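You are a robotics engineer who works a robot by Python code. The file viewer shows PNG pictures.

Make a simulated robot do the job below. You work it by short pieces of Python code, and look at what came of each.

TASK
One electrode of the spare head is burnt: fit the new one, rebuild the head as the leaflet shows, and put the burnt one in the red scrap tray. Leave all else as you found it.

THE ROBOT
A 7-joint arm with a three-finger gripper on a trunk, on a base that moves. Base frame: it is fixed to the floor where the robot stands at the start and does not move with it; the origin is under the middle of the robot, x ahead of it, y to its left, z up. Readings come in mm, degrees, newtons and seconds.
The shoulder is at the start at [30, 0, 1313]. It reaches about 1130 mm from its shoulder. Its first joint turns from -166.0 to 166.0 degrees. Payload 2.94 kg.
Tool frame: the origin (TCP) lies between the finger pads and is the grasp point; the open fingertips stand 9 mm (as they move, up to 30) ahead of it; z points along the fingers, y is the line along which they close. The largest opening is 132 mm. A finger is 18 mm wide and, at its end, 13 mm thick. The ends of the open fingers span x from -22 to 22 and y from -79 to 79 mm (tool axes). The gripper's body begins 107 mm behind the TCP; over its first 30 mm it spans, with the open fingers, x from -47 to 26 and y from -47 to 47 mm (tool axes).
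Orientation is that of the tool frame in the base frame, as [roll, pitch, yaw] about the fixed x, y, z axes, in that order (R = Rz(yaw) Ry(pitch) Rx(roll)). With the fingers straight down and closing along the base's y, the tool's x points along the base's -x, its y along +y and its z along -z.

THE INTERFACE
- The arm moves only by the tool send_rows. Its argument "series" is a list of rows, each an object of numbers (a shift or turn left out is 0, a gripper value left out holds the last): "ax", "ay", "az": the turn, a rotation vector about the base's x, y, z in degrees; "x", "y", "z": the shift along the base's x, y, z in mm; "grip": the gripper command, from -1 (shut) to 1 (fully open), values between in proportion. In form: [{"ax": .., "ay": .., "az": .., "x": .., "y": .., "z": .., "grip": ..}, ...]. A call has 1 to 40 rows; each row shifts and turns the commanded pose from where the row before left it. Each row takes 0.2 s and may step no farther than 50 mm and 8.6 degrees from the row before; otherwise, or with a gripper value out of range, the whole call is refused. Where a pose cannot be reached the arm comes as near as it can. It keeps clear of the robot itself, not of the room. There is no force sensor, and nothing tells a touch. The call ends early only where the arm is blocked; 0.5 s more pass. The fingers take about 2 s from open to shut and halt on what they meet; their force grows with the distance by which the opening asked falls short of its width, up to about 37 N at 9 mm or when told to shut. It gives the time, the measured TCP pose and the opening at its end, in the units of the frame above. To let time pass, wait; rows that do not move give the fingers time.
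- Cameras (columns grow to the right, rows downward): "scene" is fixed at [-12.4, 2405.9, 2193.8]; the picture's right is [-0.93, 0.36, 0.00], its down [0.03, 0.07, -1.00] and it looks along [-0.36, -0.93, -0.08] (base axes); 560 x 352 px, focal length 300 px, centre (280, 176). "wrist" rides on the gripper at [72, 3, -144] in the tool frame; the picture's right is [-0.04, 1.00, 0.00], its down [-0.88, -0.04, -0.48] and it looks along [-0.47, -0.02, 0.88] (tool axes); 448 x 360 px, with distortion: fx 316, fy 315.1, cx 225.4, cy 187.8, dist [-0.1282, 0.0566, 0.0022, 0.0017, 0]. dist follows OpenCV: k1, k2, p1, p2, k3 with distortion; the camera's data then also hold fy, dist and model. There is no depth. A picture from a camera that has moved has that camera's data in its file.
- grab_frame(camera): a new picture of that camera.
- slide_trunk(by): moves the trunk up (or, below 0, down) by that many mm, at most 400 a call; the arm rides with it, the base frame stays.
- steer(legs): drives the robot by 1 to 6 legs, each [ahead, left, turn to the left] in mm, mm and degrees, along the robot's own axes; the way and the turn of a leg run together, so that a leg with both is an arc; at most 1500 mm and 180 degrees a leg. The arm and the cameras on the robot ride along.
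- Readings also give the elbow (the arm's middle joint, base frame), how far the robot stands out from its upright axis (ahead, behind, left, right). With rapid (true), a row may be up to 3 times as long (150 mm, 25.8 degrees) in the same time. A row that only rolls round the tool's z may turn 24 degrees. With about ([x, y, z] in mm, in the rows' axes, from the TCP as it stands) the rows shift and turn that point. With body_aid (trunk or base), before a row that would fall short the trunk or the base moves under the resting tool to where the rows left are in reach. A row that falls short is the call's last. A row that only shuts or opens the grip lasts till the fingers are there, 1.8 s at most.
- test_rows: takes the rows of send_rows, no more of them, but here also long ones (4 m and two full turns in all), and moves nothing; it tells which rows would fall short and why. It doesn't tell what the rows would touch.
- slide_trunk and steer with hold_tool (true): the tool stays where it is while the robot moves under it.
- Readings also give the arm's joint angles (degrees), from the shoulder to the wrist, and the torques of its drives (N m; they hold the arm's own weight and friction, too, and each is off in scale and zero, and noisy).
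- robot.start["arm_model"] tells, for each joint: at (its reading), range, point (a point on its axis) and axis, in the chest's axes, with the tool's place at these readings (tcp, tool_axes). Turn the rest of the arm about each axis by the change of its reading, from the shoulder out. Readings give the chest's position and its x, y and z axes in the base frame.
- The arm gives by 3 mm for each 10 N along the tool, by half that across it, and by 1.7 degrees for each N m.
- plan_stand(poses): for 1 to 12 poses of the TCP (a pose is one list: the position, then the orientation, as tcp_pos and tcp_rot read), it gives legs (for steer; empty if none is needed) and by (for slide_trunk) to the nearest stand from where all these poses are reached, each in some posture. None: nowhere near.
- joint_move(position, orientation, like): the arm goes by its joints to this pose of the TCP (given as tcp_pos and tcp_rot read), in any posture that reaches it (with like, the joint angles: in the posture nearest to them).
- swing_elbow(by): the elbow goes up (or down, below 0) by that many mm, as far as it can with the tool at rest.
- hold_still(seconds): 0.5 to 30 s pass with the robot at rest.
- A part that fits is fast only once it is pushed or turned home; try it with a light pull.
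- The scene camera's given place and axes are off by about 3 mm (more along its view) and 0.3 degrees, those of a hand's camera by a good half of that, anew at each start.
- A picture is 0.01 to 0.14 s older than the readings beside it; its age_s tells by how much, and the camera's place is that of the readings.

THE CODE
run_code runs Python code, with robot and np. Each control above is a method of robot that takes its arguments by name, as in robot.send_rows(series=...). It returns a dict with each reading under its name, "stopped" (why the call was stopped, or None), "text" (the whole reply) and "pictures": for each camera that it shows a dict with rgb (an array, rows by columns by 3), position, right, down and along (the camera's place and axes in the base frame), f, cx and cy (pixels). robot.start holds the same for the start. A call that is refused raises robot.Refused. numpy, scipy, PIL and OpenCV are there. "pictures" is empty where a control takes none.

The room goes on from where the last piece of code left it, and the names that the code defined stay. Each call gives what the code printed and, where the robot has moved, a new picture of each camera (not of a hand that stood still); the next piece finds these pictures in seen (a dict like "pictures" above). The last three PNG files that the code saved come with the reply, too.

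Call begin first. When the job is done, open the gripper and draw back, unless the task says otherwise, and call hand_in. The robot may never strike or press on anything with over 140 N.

Request:
begin()

```text
The code runs in /workdir/runs/start0.
time: 0.0
tcp_pos: [39.9, -508.9, 1098.9]
tcp_rot: [-180.0, -0.1, -180.0]
grip_width: 132.1
joint angles: [88.9, 9.6, 33.3, 99.3, 0.0, 37.7, -88.9]
joint torques: [2.06, -25.56, -20.06, -8.33, 0.32, -0.09, 0.01]
elbow: [34.7, -218.8, 1668.4]
trunk travel left (down, up): [-377.0, 163.0]
robot x, y, heading: [-0.8, -0.4, 0.0]
stands out: [270.0, 270.0, 270.0, 598.0]
chest position: [-0.3, -3.4, 1312.5]
chest axes: [[1.0, 0.0, -0.0006], [0.0, 1.0, 0.0029], [0.0006, -0.0029, 1.0]]
at 0 s; pictures: scene, wrist
```

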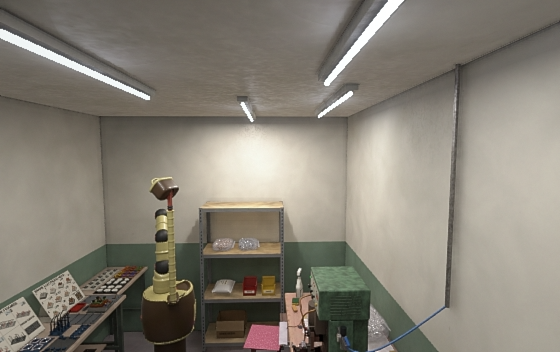

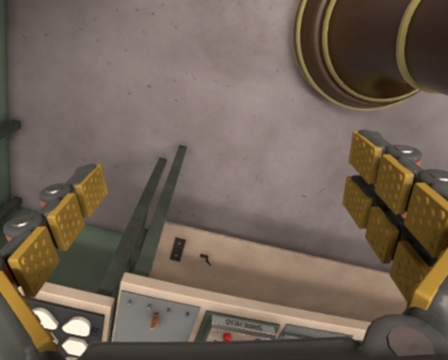

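```python
import os, json
from PIL import Image
print(os.getcwd())
s=robot.start
print(s.keys())
print(s['text'] if 'text' in s else '')
print(s['arm_model'])
for k,p in s['pictures'].items():
    print(k,{a:b for a,b in p.items() if a!='rgb'})
im=Image.fromarray(s['pictures']['scene']['rgb'])
im.resize((1680,1056),Image.LANCZOS).save('scene.png')
im.crop((0,230,200,352)).resize((1600,976),Image.LANCZOS).save('scene2.png')
Image.fromarray(s['pictures']['wrist']['rgb']).resize((1344,1080),Image.LANCZOS).save('wrist.png')
```

```text
/workdir/runs/start0
dict_keys(['stopped', 'text', 'time', 'tcp_pos', 'tcp_rot', 'grip_width', 'joint angles', 'joint torques', 'elbow', 'trunk travel left (down, up)', 'robot x, y, heading', 'stands out', 'chest position', 'chest axes', 'pictures', 'arm_model'])
time: 0.0
tcp_pos: [39.9, -508.9, 1098.9]
tcp_rot: [-180.0, -0.1, -180.0]
grip_width: 132.1
joint angles: [88.9, 9.6, 33.3, 99.3, 0.0, 37.7, -88.9]
joint torques: [2.06, -25.56, -20.06, -8.33, 0.32, -0.09, 0.01]
elbow: [34.7, -218.8, 1668.4]
trunk travel left (down, up): [-377.0, 163.0]
robot x, y, heading: [-0.8, -0.4, 0.0]
stands out: [270.0, 270.0, 270.0, 598.0]
chest position: [-0.3, -3.4, 1312.5]
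chest axes: [[1.0, 0.0, -0.0006], [0.0, 1.0, 0.0029], [0.0006, -0.0029, 1.0]]
{'at': [88.86, 9.6, 33.3, 99.27, -0.01, 37.7, -88.86], 'range': [[-164.0, 164.0], [-84.0, 118.0], [-26.0, 95.0], [2.0, 147.0], [-164.0, 164.0], [-115.0, 115.0], [-172.0, 172.0]], 'point': [[29.3, 3.3, -176.9], [29.2, 3.8, 1.1], [29.8, -32.9, 221.7], [33.4, -215.1, 357.7], [35.7, -329.2, 279.1], [39.3, -501.9, 57.9], [39.3, -502.2, -12.1]], 'axis': [[0.0006, -0.0029, -1.0], [0.9998, 0.0199, 0.0005], [0.9998, 0.0199, 0.0005], [0.9998, 0.0199, 0.0005], [0.0127, -0.6153, -0.7882], [0.9998, 0.02, 0.0004], [0.0005, -0.0049, -1.0]], 'slides': [False, False, False, False, False, False, False], 'tcp': [39.4, -503.2, -210.1], 'tool_axes': [[-1.0, -0.0001, -0.0005], [-0.0001, 1.0, -0.0049], [0.0005, -0.0049, -1.0]]}
scene {'position': array([ -12.4, 2405.9, 2193.8]), 'right': array([-0.9336,  0.3583,  0.    ]), 'down': array([ 0.0288,  0.075 , -0.9968]), 'along': array([-0.3572, -0.9306, -0.0803]), 'f': 299.8, 'cx': 280.0, 'cy': 176.0, 'age_s': 0.098}
wrist {'position': array([ -32.4, -505.6, 1240.8]), 'right': array([0.0443, 0.9991, 0.001 ]), 'down': array([ 0.8795, -0.0395,  0.4743]), 'along': array([ 0.4739, -0.0201, -0.8803]), 'f': 316.0, 'cx': 225.4, 'cy': 187.8, 'fy': 315.1, 'dist': array([-0.1282,  0.0566,  0.0022,  0.0017,  0.    ]), 'model': 'radial', 'age_s': 0.039}
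at 0 s; pictures: scene.png, scene2.png, wrist.png
```

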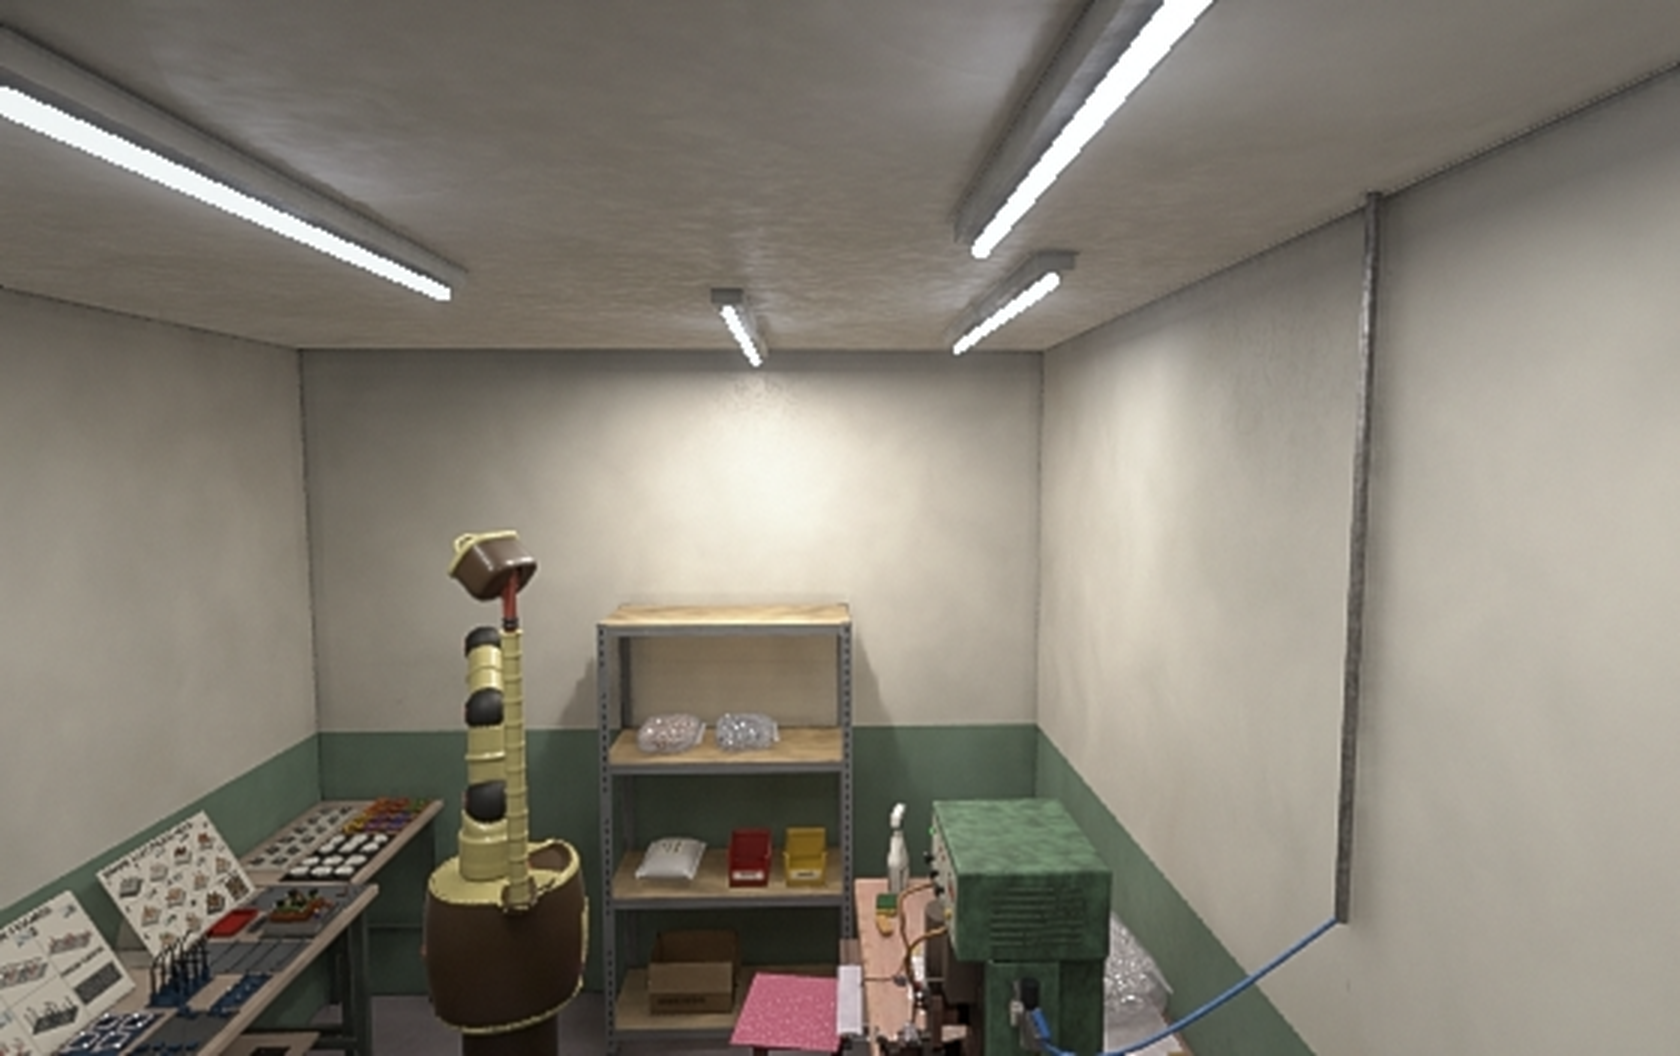

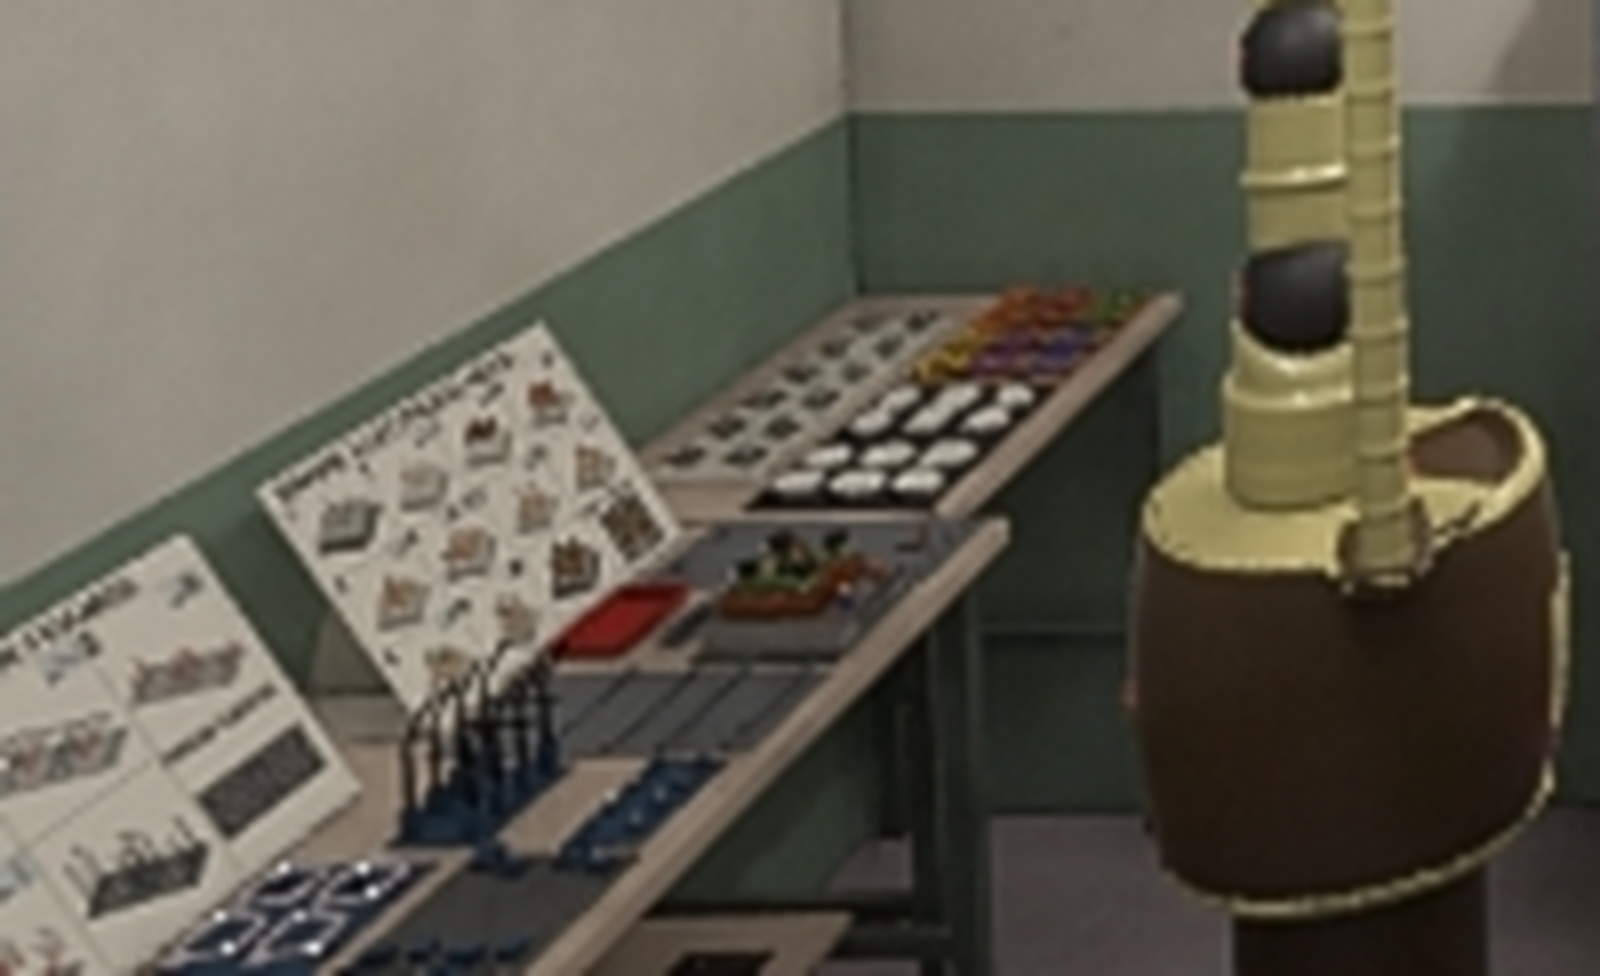

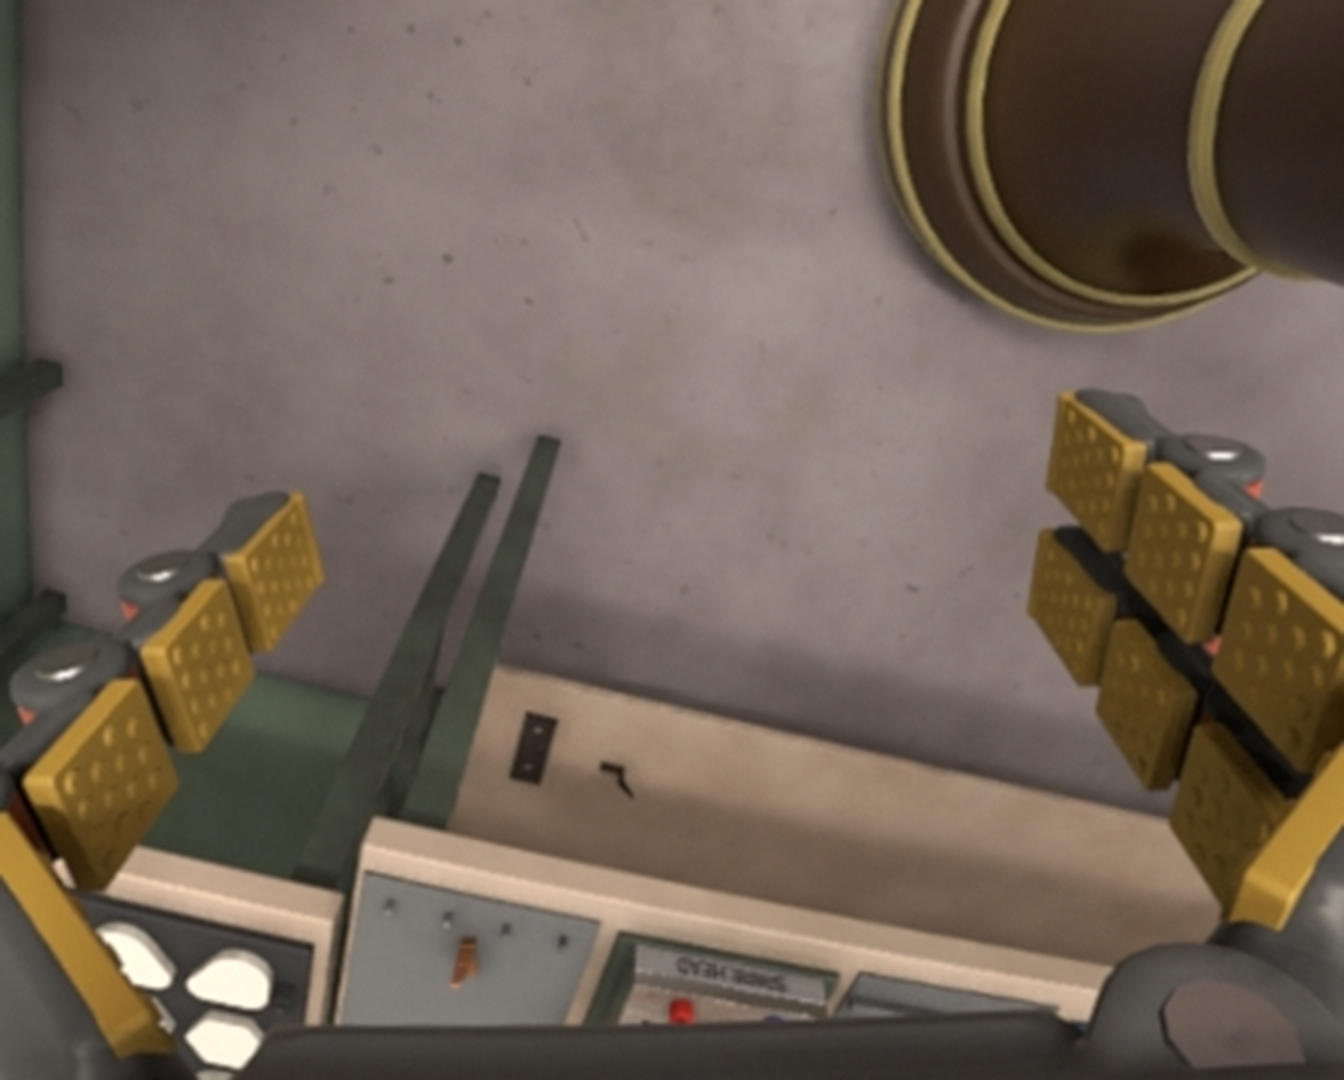

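```python
import cv2, time
from scipy.spatial.transform import Rotation as Rot
np.set_printoptions(precision=2,suppress=True,linewidth=160)
def Rm(rpy): return Rot.from_euler('xyz',rpy,degrees=True).as_matrix()
def rpy(R): return Rot.from_matrix(R).as_euler('xyz',degrees=True)
def Kd(p):
    K=np.array([[p['f'],0,p['cx']],[0,p.get('fy',p['f']),p['cy']],[0,0,1.]])
    d=np.array(p.get('dist',np.zeros(5)),float)
    return K,d
def Rc(p): return np.array([p['right'],p['down'],p['along']],float).T
def ray(p,u,v):
    K,d=Kd(p)
    n=cv2.undistortPointsIter(np.array([[[u,v]]],float),K,d,None,None,(3,100,1e-9))[0,0]
    r=Rc(p)@np.array([n[0],n[1],1.]); return np.array(p['position'],float), r/np.linalg.norm(r)
def onz(p,u,v,z):
    o,r=ray(p,u,v); return o+r*(z-o[2])/r[2]
def proj(p,P):
    K,d=Kd(p); P=np.atleast_2d(np.array(P,float))
    X=(P-p['position'])@Rc(p)
    return cv2.projectPoints(X,np.zeros(3),np.zeros(3),K,d)[0][:,0]
def tri(obs):
    A=np.zeros((3,3));b=np.zeros(3);rs=[]
    for p,u,v in obs:
        o,r=ray(p,u,v);M=np.eye(3)-np.outer(r,r);A+=M;b+=M@o;rs.append((o,M))
    X=np.linalg.solve(A,b)
    return X,np.array([np.linalg.norm(M@(X-o)) for o,M in rs])
S=s['pictures']['scene'];W=s['pictures']['wrist']
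print(tri([(S,1000/8,230+522/8),(W,372/3,820/3)]))
for z in (750,800,850,900):
    print(z,onz(W,372/3,820/3,z),onz(W,1100/3,968/3,z),onz(W,730/3,975/3,z),onz(S,1000/8,230+522/8,z),onz(S,530/8,230+970/8,z))
```

```text
(array([ 375.76, -713.26,  817.55]), array([8.29, 8.29]))
750 [ 428.12 -740.8   750.  ] [ 617.53 -192.44  750.  ] [ 603.49 -490.99  750.  ] [ 402.27 -882.71  750.  ] [695.95 -81.53 750.  ]
800 [ 381.2  -716.84  800.  ] [ 551.32 -224.34  800.  ] [ 538.71 -492.48  800.  ] [ 387.91 -768.83  800.  ] [671.42   4.61 800.  ]
850 [ 334.29 -692.88  850.  ] [ 485.1  -256.25  850.  ] [ 473.93 -493.97  850.  ] [ 373.55 -654.94  850.  ] [646.88  90.75 850.  ]
900 [ 287.37 -668.92  900.  ] [ 418.89 -288.15  900.  ] [ 409.15 -495.45  900.  ] [ 359.19 -541.05  900.  ] [622.35 176.89 900.  ]
at 0 s; pictures: none, as the robot has not moved
```

```python
st={'r':robot.start}
PICS={}
def upd(r):
    st['r']=r
    return r
def cur():
    r=st['r']; return np.array(r['tcp_pos'],float),Rm(r['tcp_rot'])
def brief(r=None):
    r=r or st['r']
    print('t',r['time'],'pos',r['tcp_pos'],'rot',r['tcp_rot'],'grip',r['grip_width'],'stopped',r['stopped'])
    print('   q',r['joint angles'],'tau',r['joint torques'])
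def mkrows(dp,dR,step=40,astep=7,grip=None):
    rv=Rot.from_matrix(dR).as_rotvec(degrees=True)
    n=int(max(1,np.ceil(np.linalg.norm(dp)/step),np.ceil(np.linalg.norm(rv)/astep)))
    rows=[]
    for i in range(n):
        d=dict(x=float(dp[0]/n),y=float(dp[1]/n),z=float(dp[2]/n),ax=float(rv[0]/n),ay=float(rv[1]/n),az=float(rv[2]/n))
        if grip is not None: d['grip']=float(grip)
        rows.append(d)
    return rows
def send(rows,**kw):
    for i in range(0,len(rows),40):
        r=upd(robot.send_rows(series=rows[i:i+40],**kw))
        if r['stopped']:
            print('STOPPED',r['stopped']);break
    return r
def goto(P=None,R=None,step=40,astep=7,grip=None,test=False):
    p0,R0=cur()
    P=p0 if P is None else np.array(P,float); R=R0 if R is None else R
    rows=mkrows(P-p0,R@R0.T,step,astep,grip)
    if test:
        print(robot.test_rows(series=rows[:40])['text']);return
    return send(rows)
def snap(name,cam='wrist',scale=3,save=True):
    r=robot.grab_frame(camera=cam); p=r['pictures'][cam]; PICS[name]=p
    p['tcp']=st['r']['tcp_pos'];p['rot']=st['r']['tcp_rot']
    if save:
        im=Image.fromarray(p['rgb'])
        im.resize((im.width*scale,im.height*scale),Image.LANCZOS).save(name+'.png')
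    return p
def Rdown(yaw,tilt=0):
    # fingers down, camera on the robot's side; heading yaw; tilt>0 leans the fingers away from the robot
    return Rot.from_euler('z',yaw,degrees=True).as_matrix()@Rot.from_euler('y',-tilt,degrees=True).as_matrix()@Rm([180,0,180])
goto([330,-450,1130],Rdown(-19,0),test=True)
r=goto([330,-450,1130],Rdown(-19,0));brief()
print(r['text'])
p=snap('a1',save=False)
Image.fromarray(p['rgb'][::-1,::-1]).resize((1344,1080),Image.LANCZOS).save('a1.png')
```

```text
every row is in reach
t 2.9 pos [332.5, -452.2, 1131.8] rot [179.9, 0.1, 161.0] grip 132.1 stopped None
   q [56.5, 11.2, 30.4, 94.8, 0.4, 43.4, -37.7] tau [1.66, -27.21, -20.73, -9.05, 0.44, -0.07, 0.03]
time: 2.9
tcp_pos: [332.5, -452.2, 1131.8]
tcp_rot: [179.9, 0.1, 161.0]
grip_width: 132.1
joint angles: [56.5, 11.2, 30.4, 94.8, 0.4, 43.4, -37.7]
joint torques: [1.66, -27.21, -20.73, -9.05, 0.44, -0.07, 0.03]
elbow: [154.6, -182.5, 1673.5]
joints allow a turn about the tool's z of: [210.0, -130.0]
trunk travel left (down, up): [-377.0, 163.0]
robot x, y, heading: [-0.8, -0.4, 0.0]
stands out: [394.0, 270.0, 270.0, 537.0]
chest position: [3.9, -3.0, 1313.4]
chest axes: [[1.0, 0.0001, -0.0027], [-0.0001, 1.0, 0.0024], [0.0027, -0.0024, 1.0]]
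at 3 s; pictures: scene, wrist, a1.png
```

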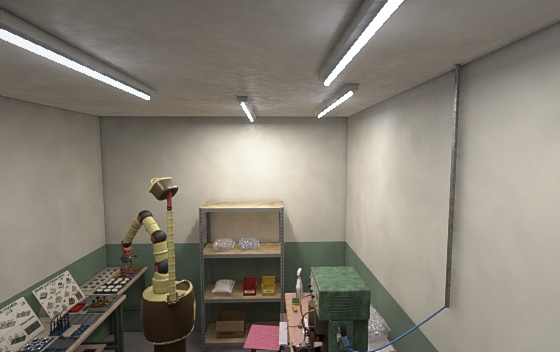

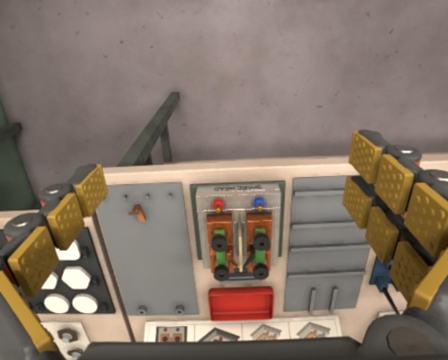

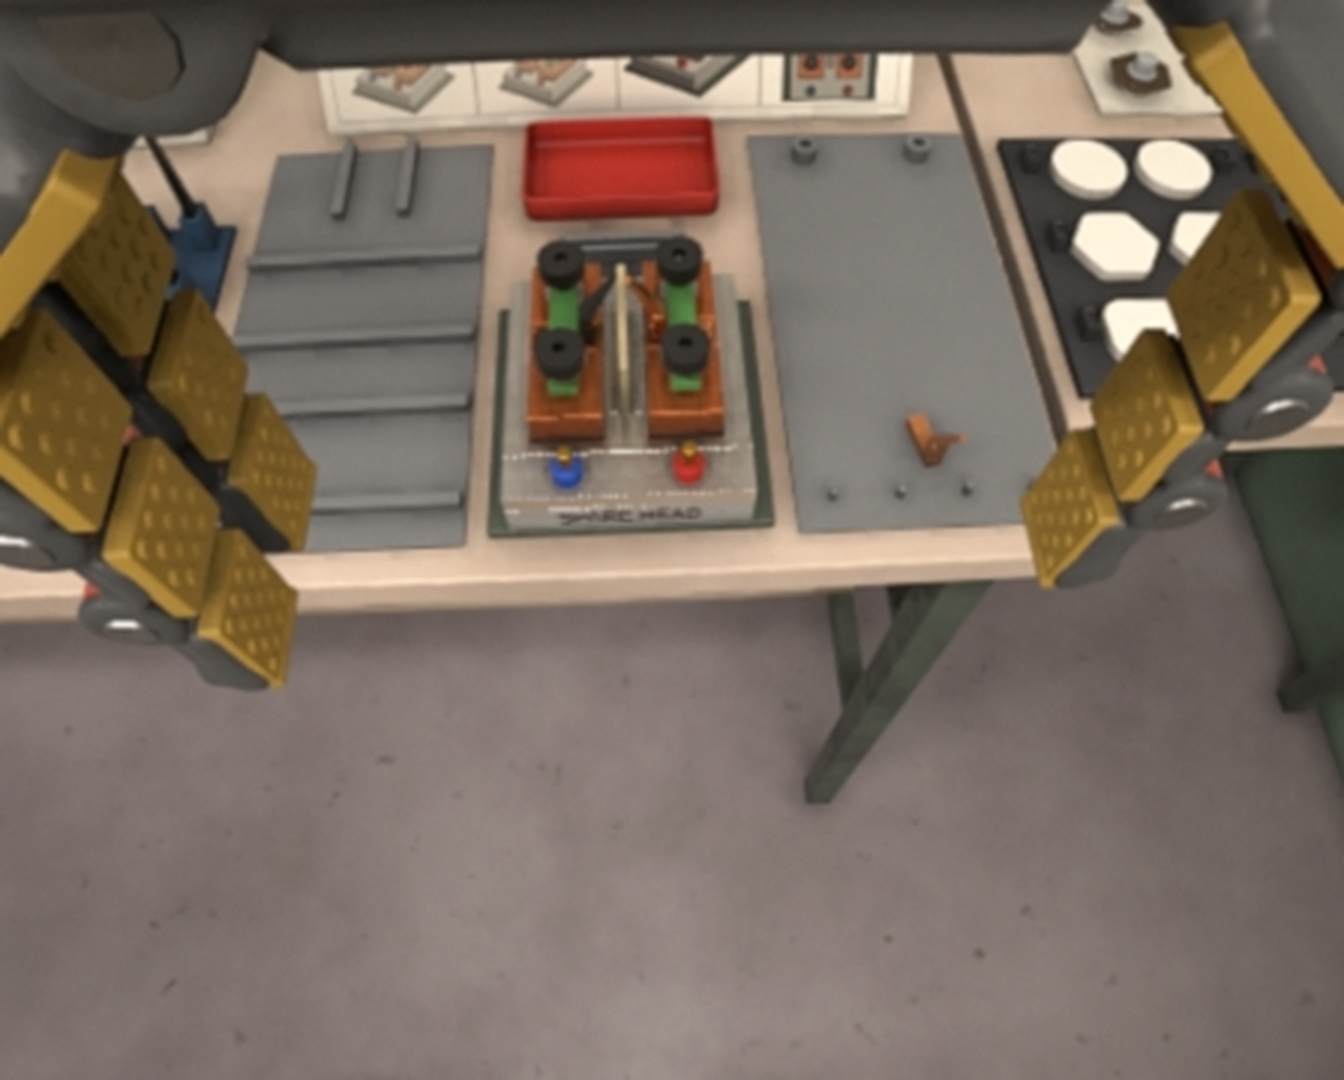

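```python
def U(u,v,sc=3): # pixel in the upright enlarged picture -> raw pixel
    return 447-((u+.5)/sc-.5),359-((v+.5)/sc-.5)
def look(name,scale=3):
    p=snap(name,save=False)
    Image.fromarray(p['rgb'][::-1,::-1]).resize((448*scale,360*scale),Image.LANCZOS).save(name+'.png')
    return p
p=PICS['a1']
for n,(u,v) in dict(leafL=(330,133),leafR=(908,115),headFL=(490,535),headFR=(773,525),matL=(465,543),matR=(800,528),edge1=(300,585),edge2=(1020,552)).items():
    print(n,onz(p,*U(u,v),820))
print(onz(S,260/8,230+490/8,1050),onz(S,540/8,230+322/8,1050))
print(tri([(S,680/8,230+528/8),(p,*U(908,115))]))
r=goto([480,-500,1150],Rdown(-19,25));brief()
p=look('a2')
```

```text
leafL [ 877.75 -402.04  820.  ]
leafR [ 738.8  -800.15  820.  ]
headFL [ 517.18 -420.01  820.  ]
headFR [ 466.58 -564.64  820.  ]
matL [ 517.47 -405.97  820.  ]
matR [ 459.48 -577.51  820.  ]
edge1 [ 525.66 -315.96  820.  ]
edge2 [ 401.54 -683.08  820.  ]
[1035.43 -549.43 1050.  ] [ 898.74 -967.32 1050.  ]
(array([ 721.98, -785.8 ,  841.14]), array([3.76, 3.76]))
t 4.2 pos [476.7, -498.0, 1148.9] rot [-179.6, 24.9, 160.8] grip 132.1 stopped None
   q [53.5, 12.9, 34.0, 87.5, 30.5, 27.6, -59.3] tau [2.31, -29.56, -22.32, -10.51, 0.8, -0.71, 0.08]
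at 4 s; pictures: scene, wrist, a2.png
```

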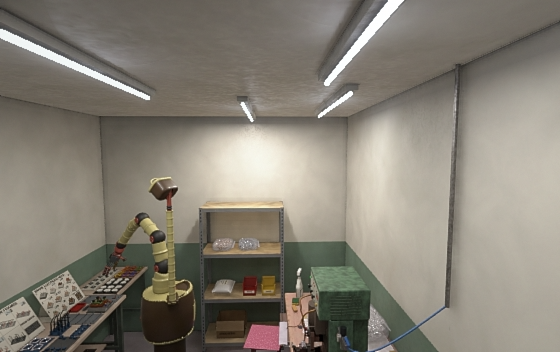

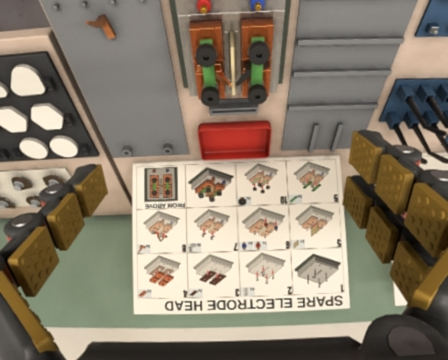

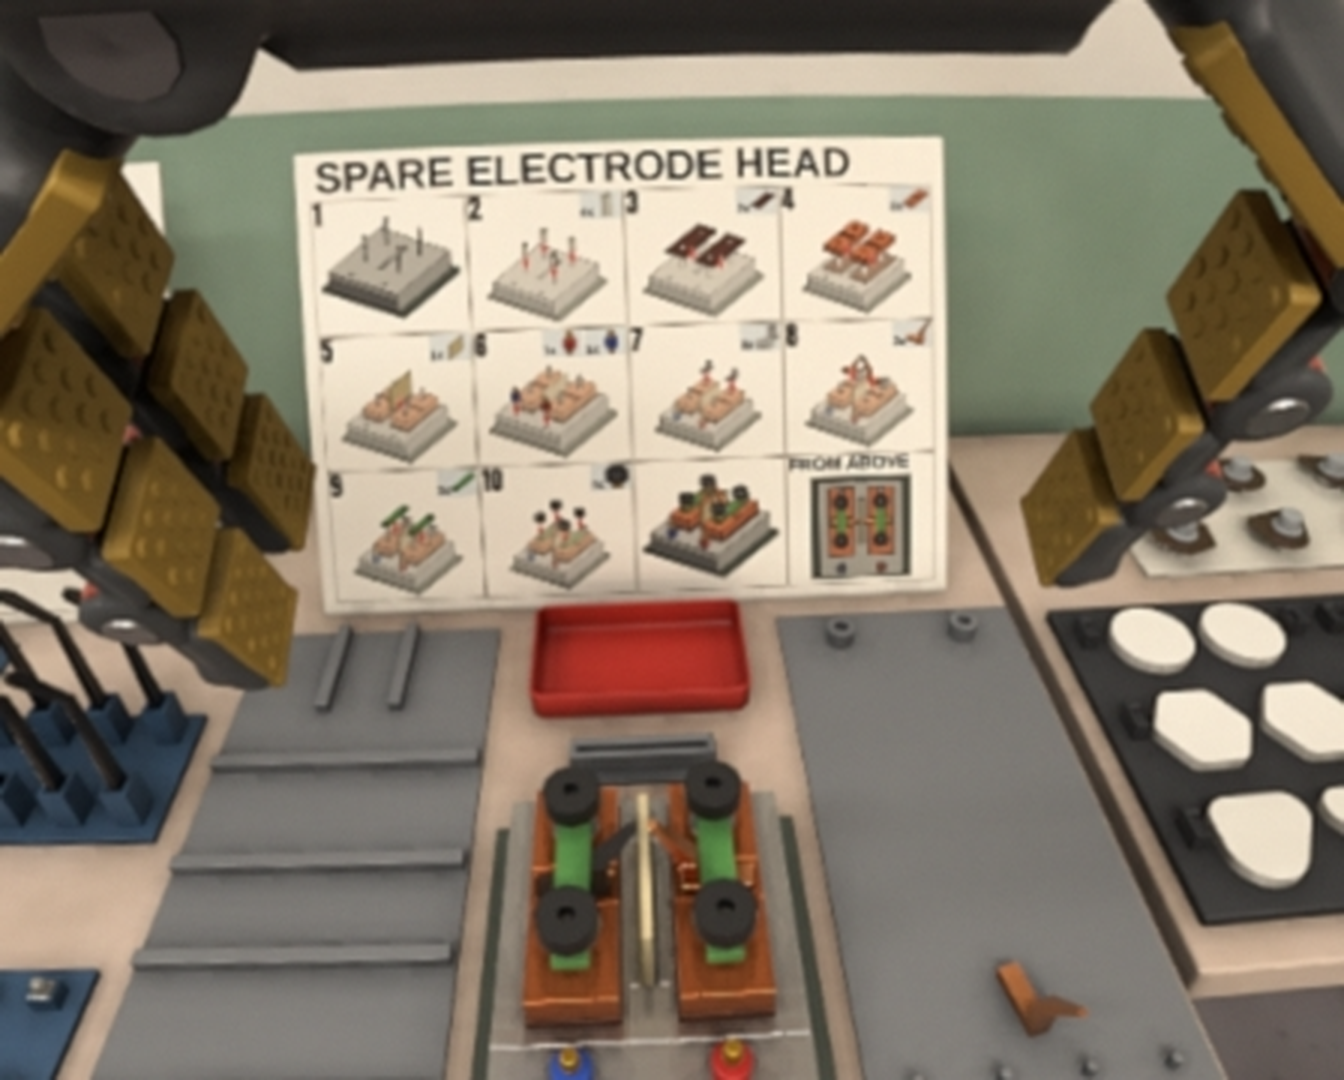

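```python
p1,p2=PICS['a1'],PICS['a2']
for n,(x1,x2) in dict(leafL=((330,133),(326,610)),leafR=((908,115),(945,588)),ringL=((804,148),(840,628)),ringR=((917,146),(962,622)),knobFL=((560,348),(566,914)),knobFR=((685,343),(725,906)),knobBL=((561,258),(571,790)),knobBR=((679,253),(713,783)),matBL=((492,146),(500,631)),matBR=((748,137),(777,617))).items():
    print(n,tri([(p1,*U(*x1)),(p2,*U(*x2))]))
print(tri([(S,260/8,230+490/8),(p2,*U(295,155))]),tri([(S,540/8,230+322/8),(p2,*U(942,137))]))
r=upd(robot.steer(legs=[[45,-320,-19]],hold_tool=True));print(r['text'])
```

```text
leafL (array([ 909.71, -400.15,  797.22]), array([1.01, 1.01]))
leafR (array([ 775.4 , -829.66,  785.36]), array([0.63, 0.63]))
ringL (array([ 763.36, -731.96,  790.71]), array([1.14, 1.14]))
ringR (array([ 728.84, -808.78,  797.93]), array([1.32, 1.32]))
knobFL (array([ 565.46, -483.93,  894.34]), array([0.02, 0.02]))
knobFR (array([ 545.34, -544.69,  893.8 ]), array([0.67, 0.67]))
knobBL (array([ 625.47, -504.18,  892.85]), array([0.12, 0.12]))
knobBR (array([ 605.  , -565.28,  892.97]), array([0.53, 0.53]))
matBL (array([ 837.16, -510.81,  803.06]), array([0.03, 0.03]))
matBR (array([ 798.02, -701.29,  782.86]), array([0.55, 0.55]))
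(array([1000.32, -450.42, 1088.26]), array([0.06, 0.06])) (array([ 862.63, -833.5 , 1092.57]), array([2.66, 2.66]))
time: 11.1
tcp_pos: [473.6, -500.8, 1149.2]
tcp_rot: [-179.7, 24.7, 160.4]
grip_width: 132.1
joint angles: [0.8, -0.2, 23.6, 126.5, 1.7, 5.2, -2.4]
joint torques: [2.14, -18.85, -16.83, -7.97, 0.51, -1.31, -0.02]
elbow: [134.7, -376.9, 1730.4]
trunk travel left (down, up): [-382.0, 158.0]
robot x, y, heading: [-12.9, -323.3, -19.8]
stands out: [540.0, 280.0, 270.0, 270.0]
chest position: [-5.1, -321.6, 1316.4]
chest axes: [[0.9417, -0.3364, -0.0032], [0.3364, 0.9417, -0.0008], [0.0033, -0.0003, 1.0]]
at 11 s; pictures: scene, wrist
```

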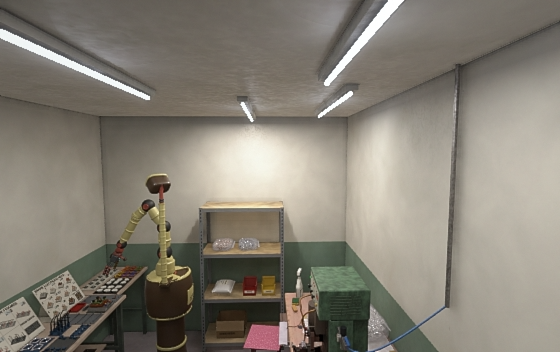

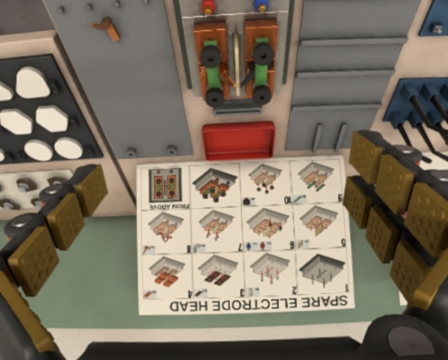

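```python
H=-18.6
O=np.array([585.3,-524.5,0.])
RB=Rot.from_euler('z',H,degrees=True).as_matrix()
def B2W(P): return np.array(P,float)@RB.T+O
def W2B(P): return (np.array(P,float)-O)@RB
def gob(P,yaw=0,tilt=0,**k):
    return goto(B2W(P),Rdown(H+yaw,tilt),**k)
def curb():
    p,R=cur(); return W2B(p)
gob([225,100,1020],0,40);brief();look('l1')
gob([225,-100,1020],0,40);brief();look('l2')
```

```text
t 14.4 pos [829.7, -503.2, 1018.6] rot [180.0, 39.9, 161.3] grip 132.1 stopped None
   q [-9.4, 26.0, 60.8, 46.5, -38.5, 8.5, 44.6] tau [2.05, -35.9, -25.48, -11.38, 0.33, -1.39, 0.06]
t 16.6 pos [768.9, -692.8, 1021.0] rot [179.8, 40.2, 161.3] grip 132.1 stopped None
   q [8.0, 50.0, 6.4, 88.2, -51.5, -7.7, 44.4] tau [2.43, -39.65, -22.53, -9.54, 0.52, -1.45, 0.12]
at 17 s; pictures: scene, wrist, l1.png, l2.png
```

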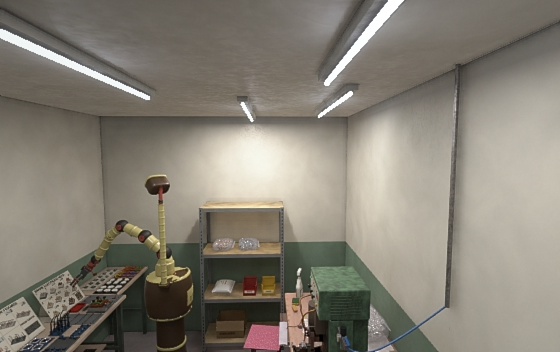

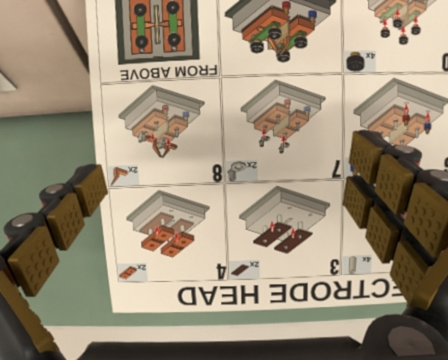

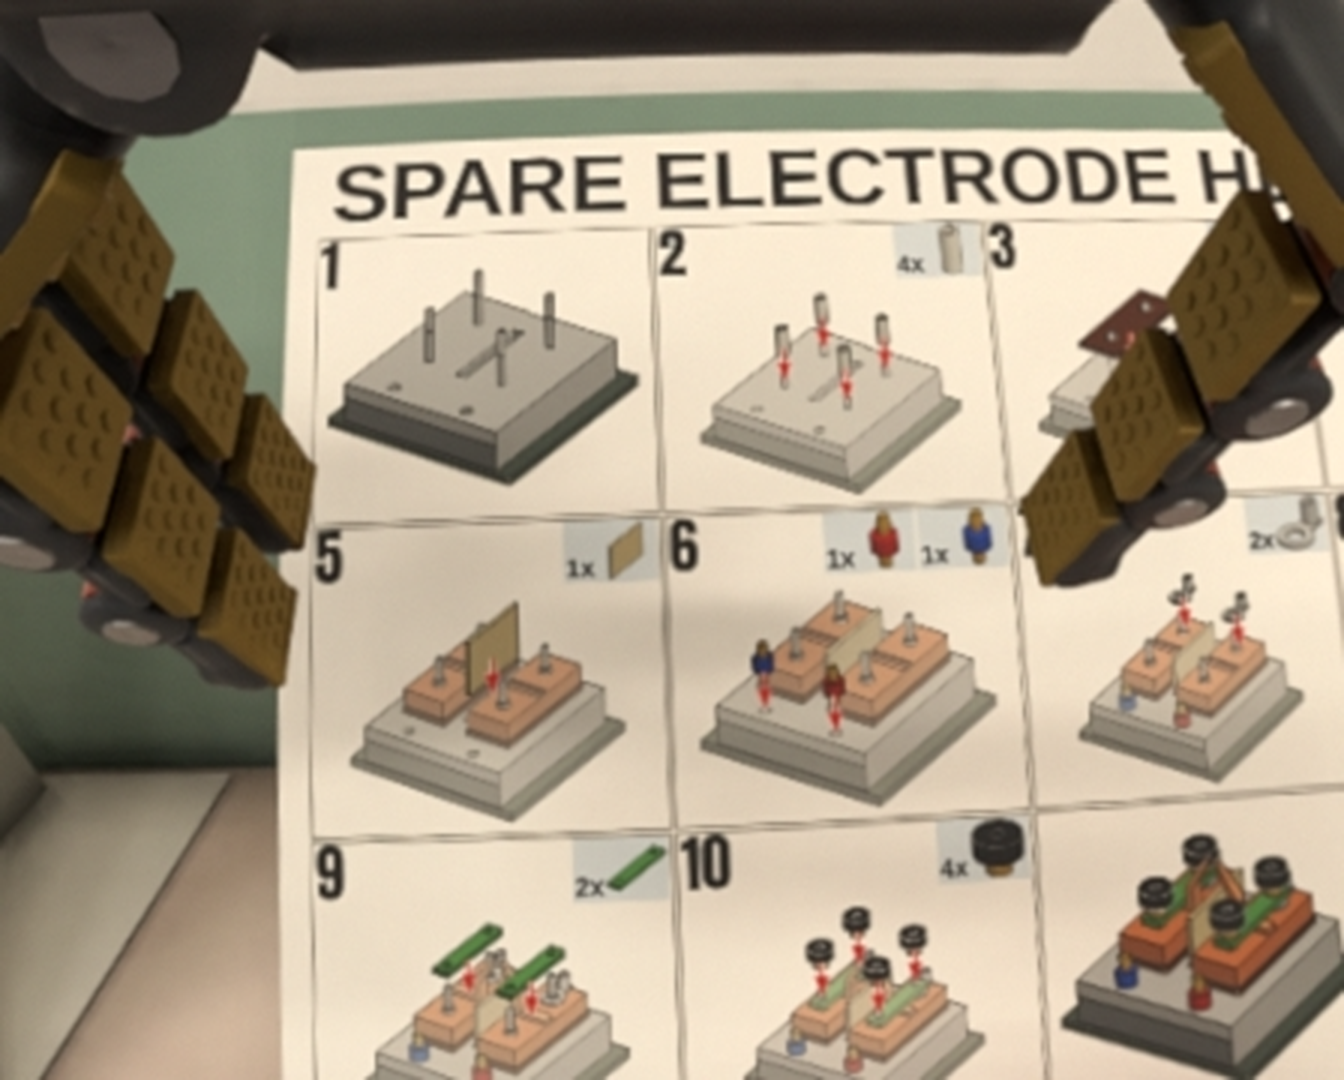

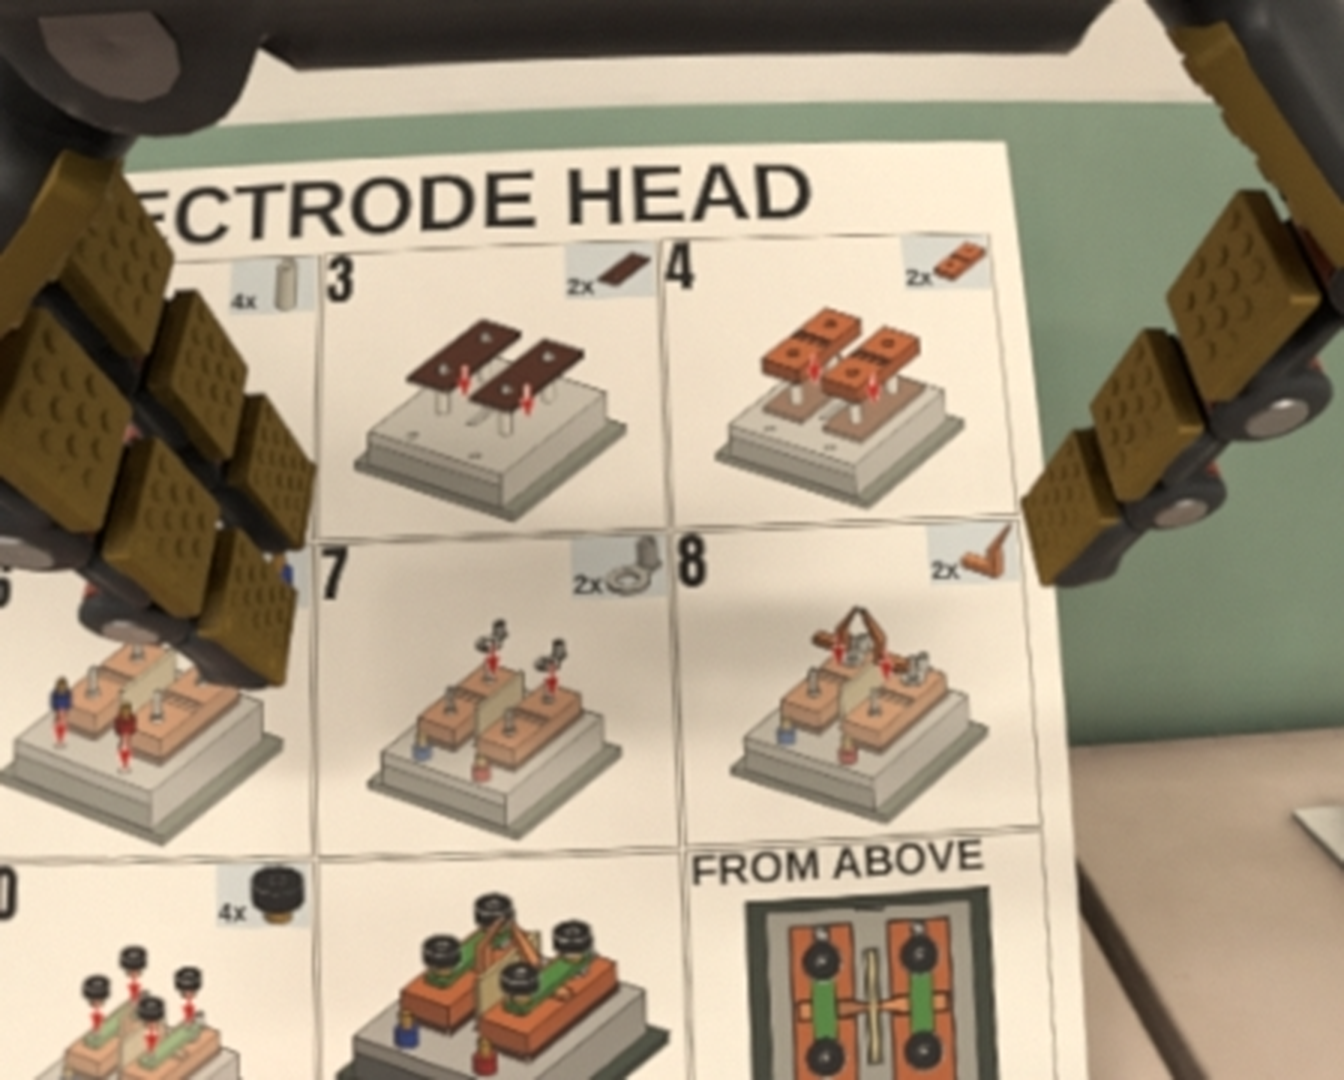

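```python
p1,p2=PICS['l1'],PICS['l2']
for n,(x1,x2) in dict(c3=((985,221),(323,256)),c11=((1033,808),(316,858)),nut=((995,840),(277,885)),sl=((950,248),(287,283))).items():
    X,e=tri([(p1,*U(*x1)),(p2,*U(*x2))]);print(n,W2B(X),e)
gob([225,-110,930],0,30);brief();look('l3')
gob([225,100,930],0,30);brief();look('l4')
```

```text
c3 [ 369.62   -2.65 1057.85] [0.42 0.42]
c11 [283.83  -1.43 906.05] [0.25 0.25]
nut [280.56  10.   898.93] [0.19 0.19]
sl [ 367.22    8.67 1050.43] [0.12 0.12]
t 18.8 pos [760.8, -700.3, 931.1] rot [179.8, 29.8, 161.2] grip 132.1 stopped None
   q [8.3, 67.5, -10.3, 87.4, -139.1, -7.2, 131.4] tau [2.08, -42.78, -22.46, -9.19, 0.47, 0.5, 0.16]
t 20.5 pos [791.7, -614.4, 931.7] rot [180.0, 30.2, 161.7] grip 132.1 stopped None
   q [0.9, 66.3, -9.3, 89.0, -161.5, -3.6, 159.7] tau [2.13, -41.97, -22.01, -8.65, 0.49, 0.85, 0.02]
at 21 s; pictures: scene, wrist, l3.png, l4.png
```

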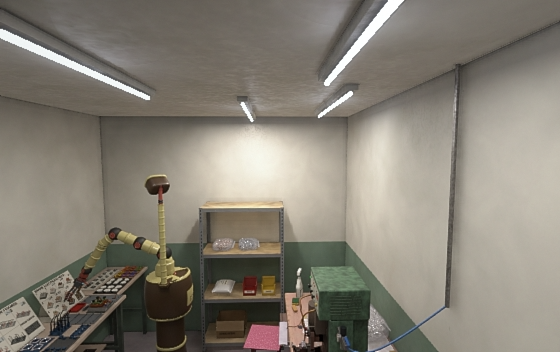

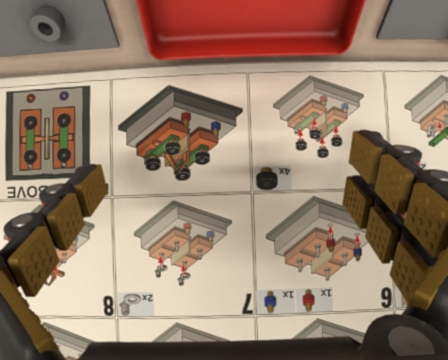

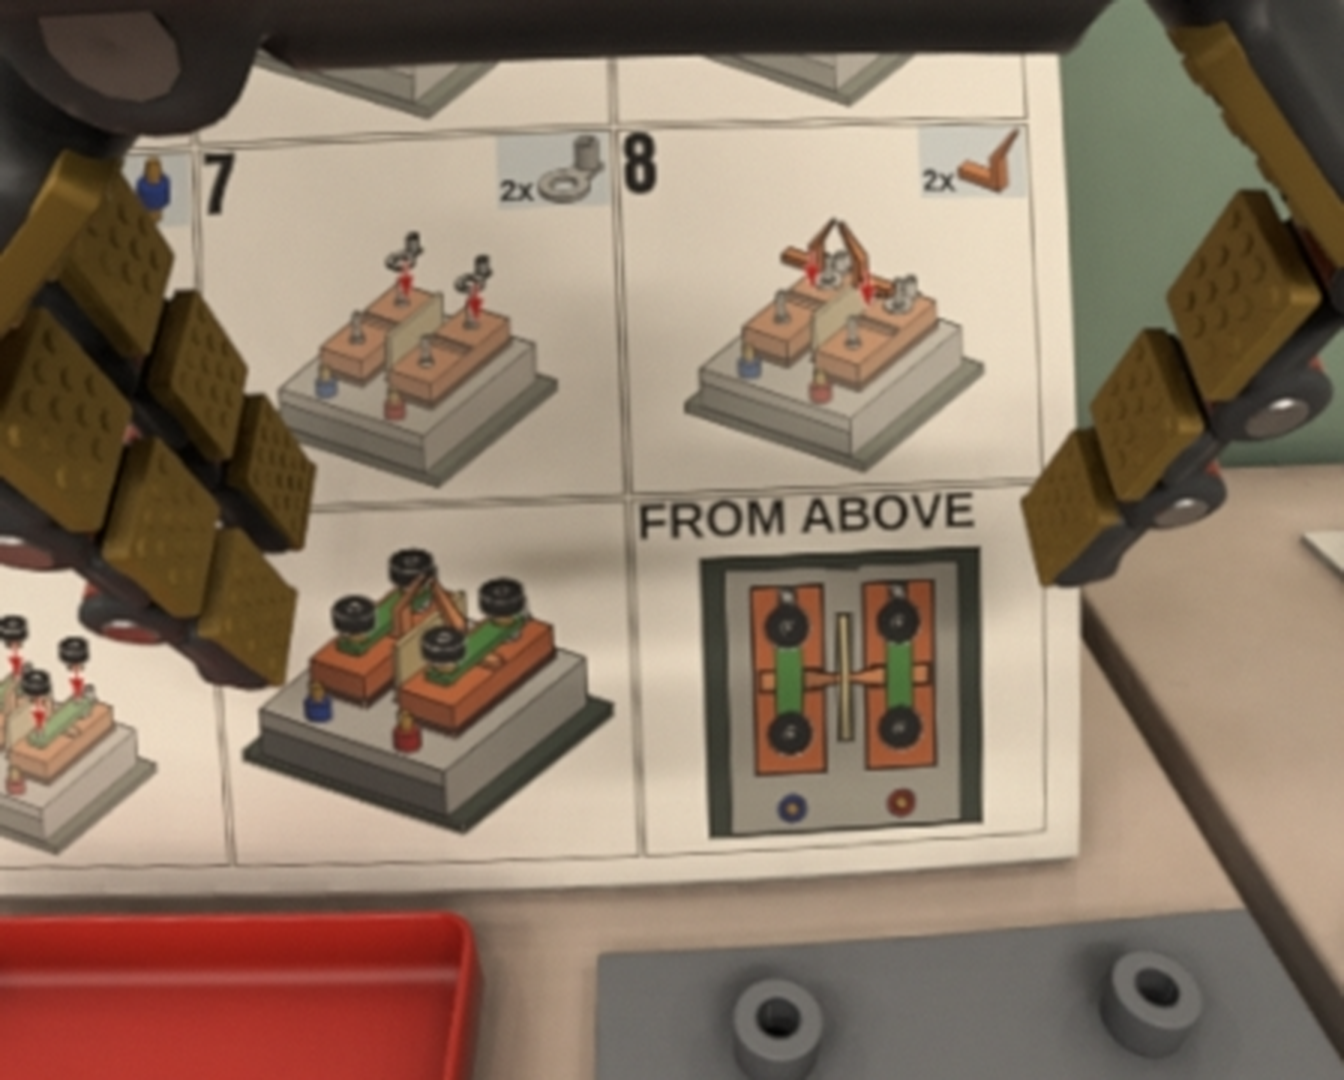

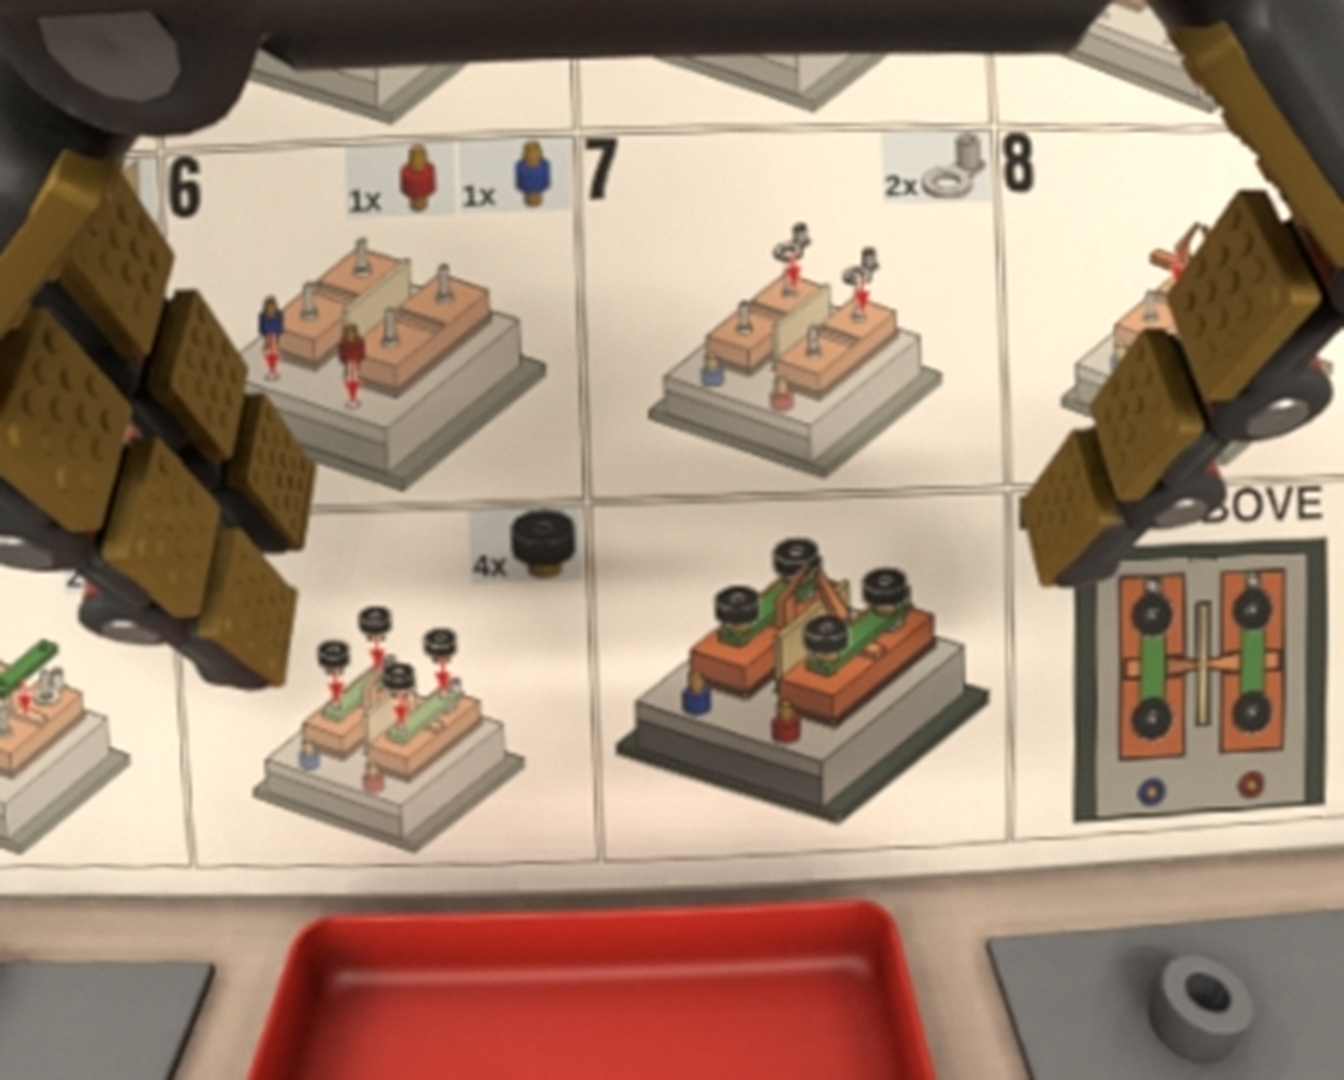

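```python
print(st['r']['text'])
gob([120,-10,1080],0,30,test=True)
```

```text
time: 20.5
tcp_pos: [791.7, -614.4, 931.7]
tcp_rot: [180.0, 30.2, 161.7]
grip_width: 132.1
joint angles: [0.9, 66.3, -9.3, 89.0, -161.5, -3.6, 159.7]
joint torques: [2.13, -41.97, -22.01, -8.65, 0.49, 0.85, 0.02]
elbow: [403.9, -476.6, 1486.8]
out of reach, approached as far as the arm can: row 3 (row 3: joint 5 at its end (1 is at the shoulder); short by 16.0 mm and 0.0 degrees)
joints allow a turn about the tool's z of: [10.0, -330.0]
trunk travel left (down, up): [-374.0, 166.0]
robot x, y, heading: [-12.9, -323.1, -19.7]
stands out: [875.0, 280.0, 270.0, 270.0]
chest position: [-2.0, -323.3, 1309.2]
chest axes: [[0.9418, -0.3362, -0.0069], [0.3362, 0.9418, -0.0008], [0.0067, -0.0016, 1.0]]
every row is in reach
at 21 s; pictures: scene, wrist
```

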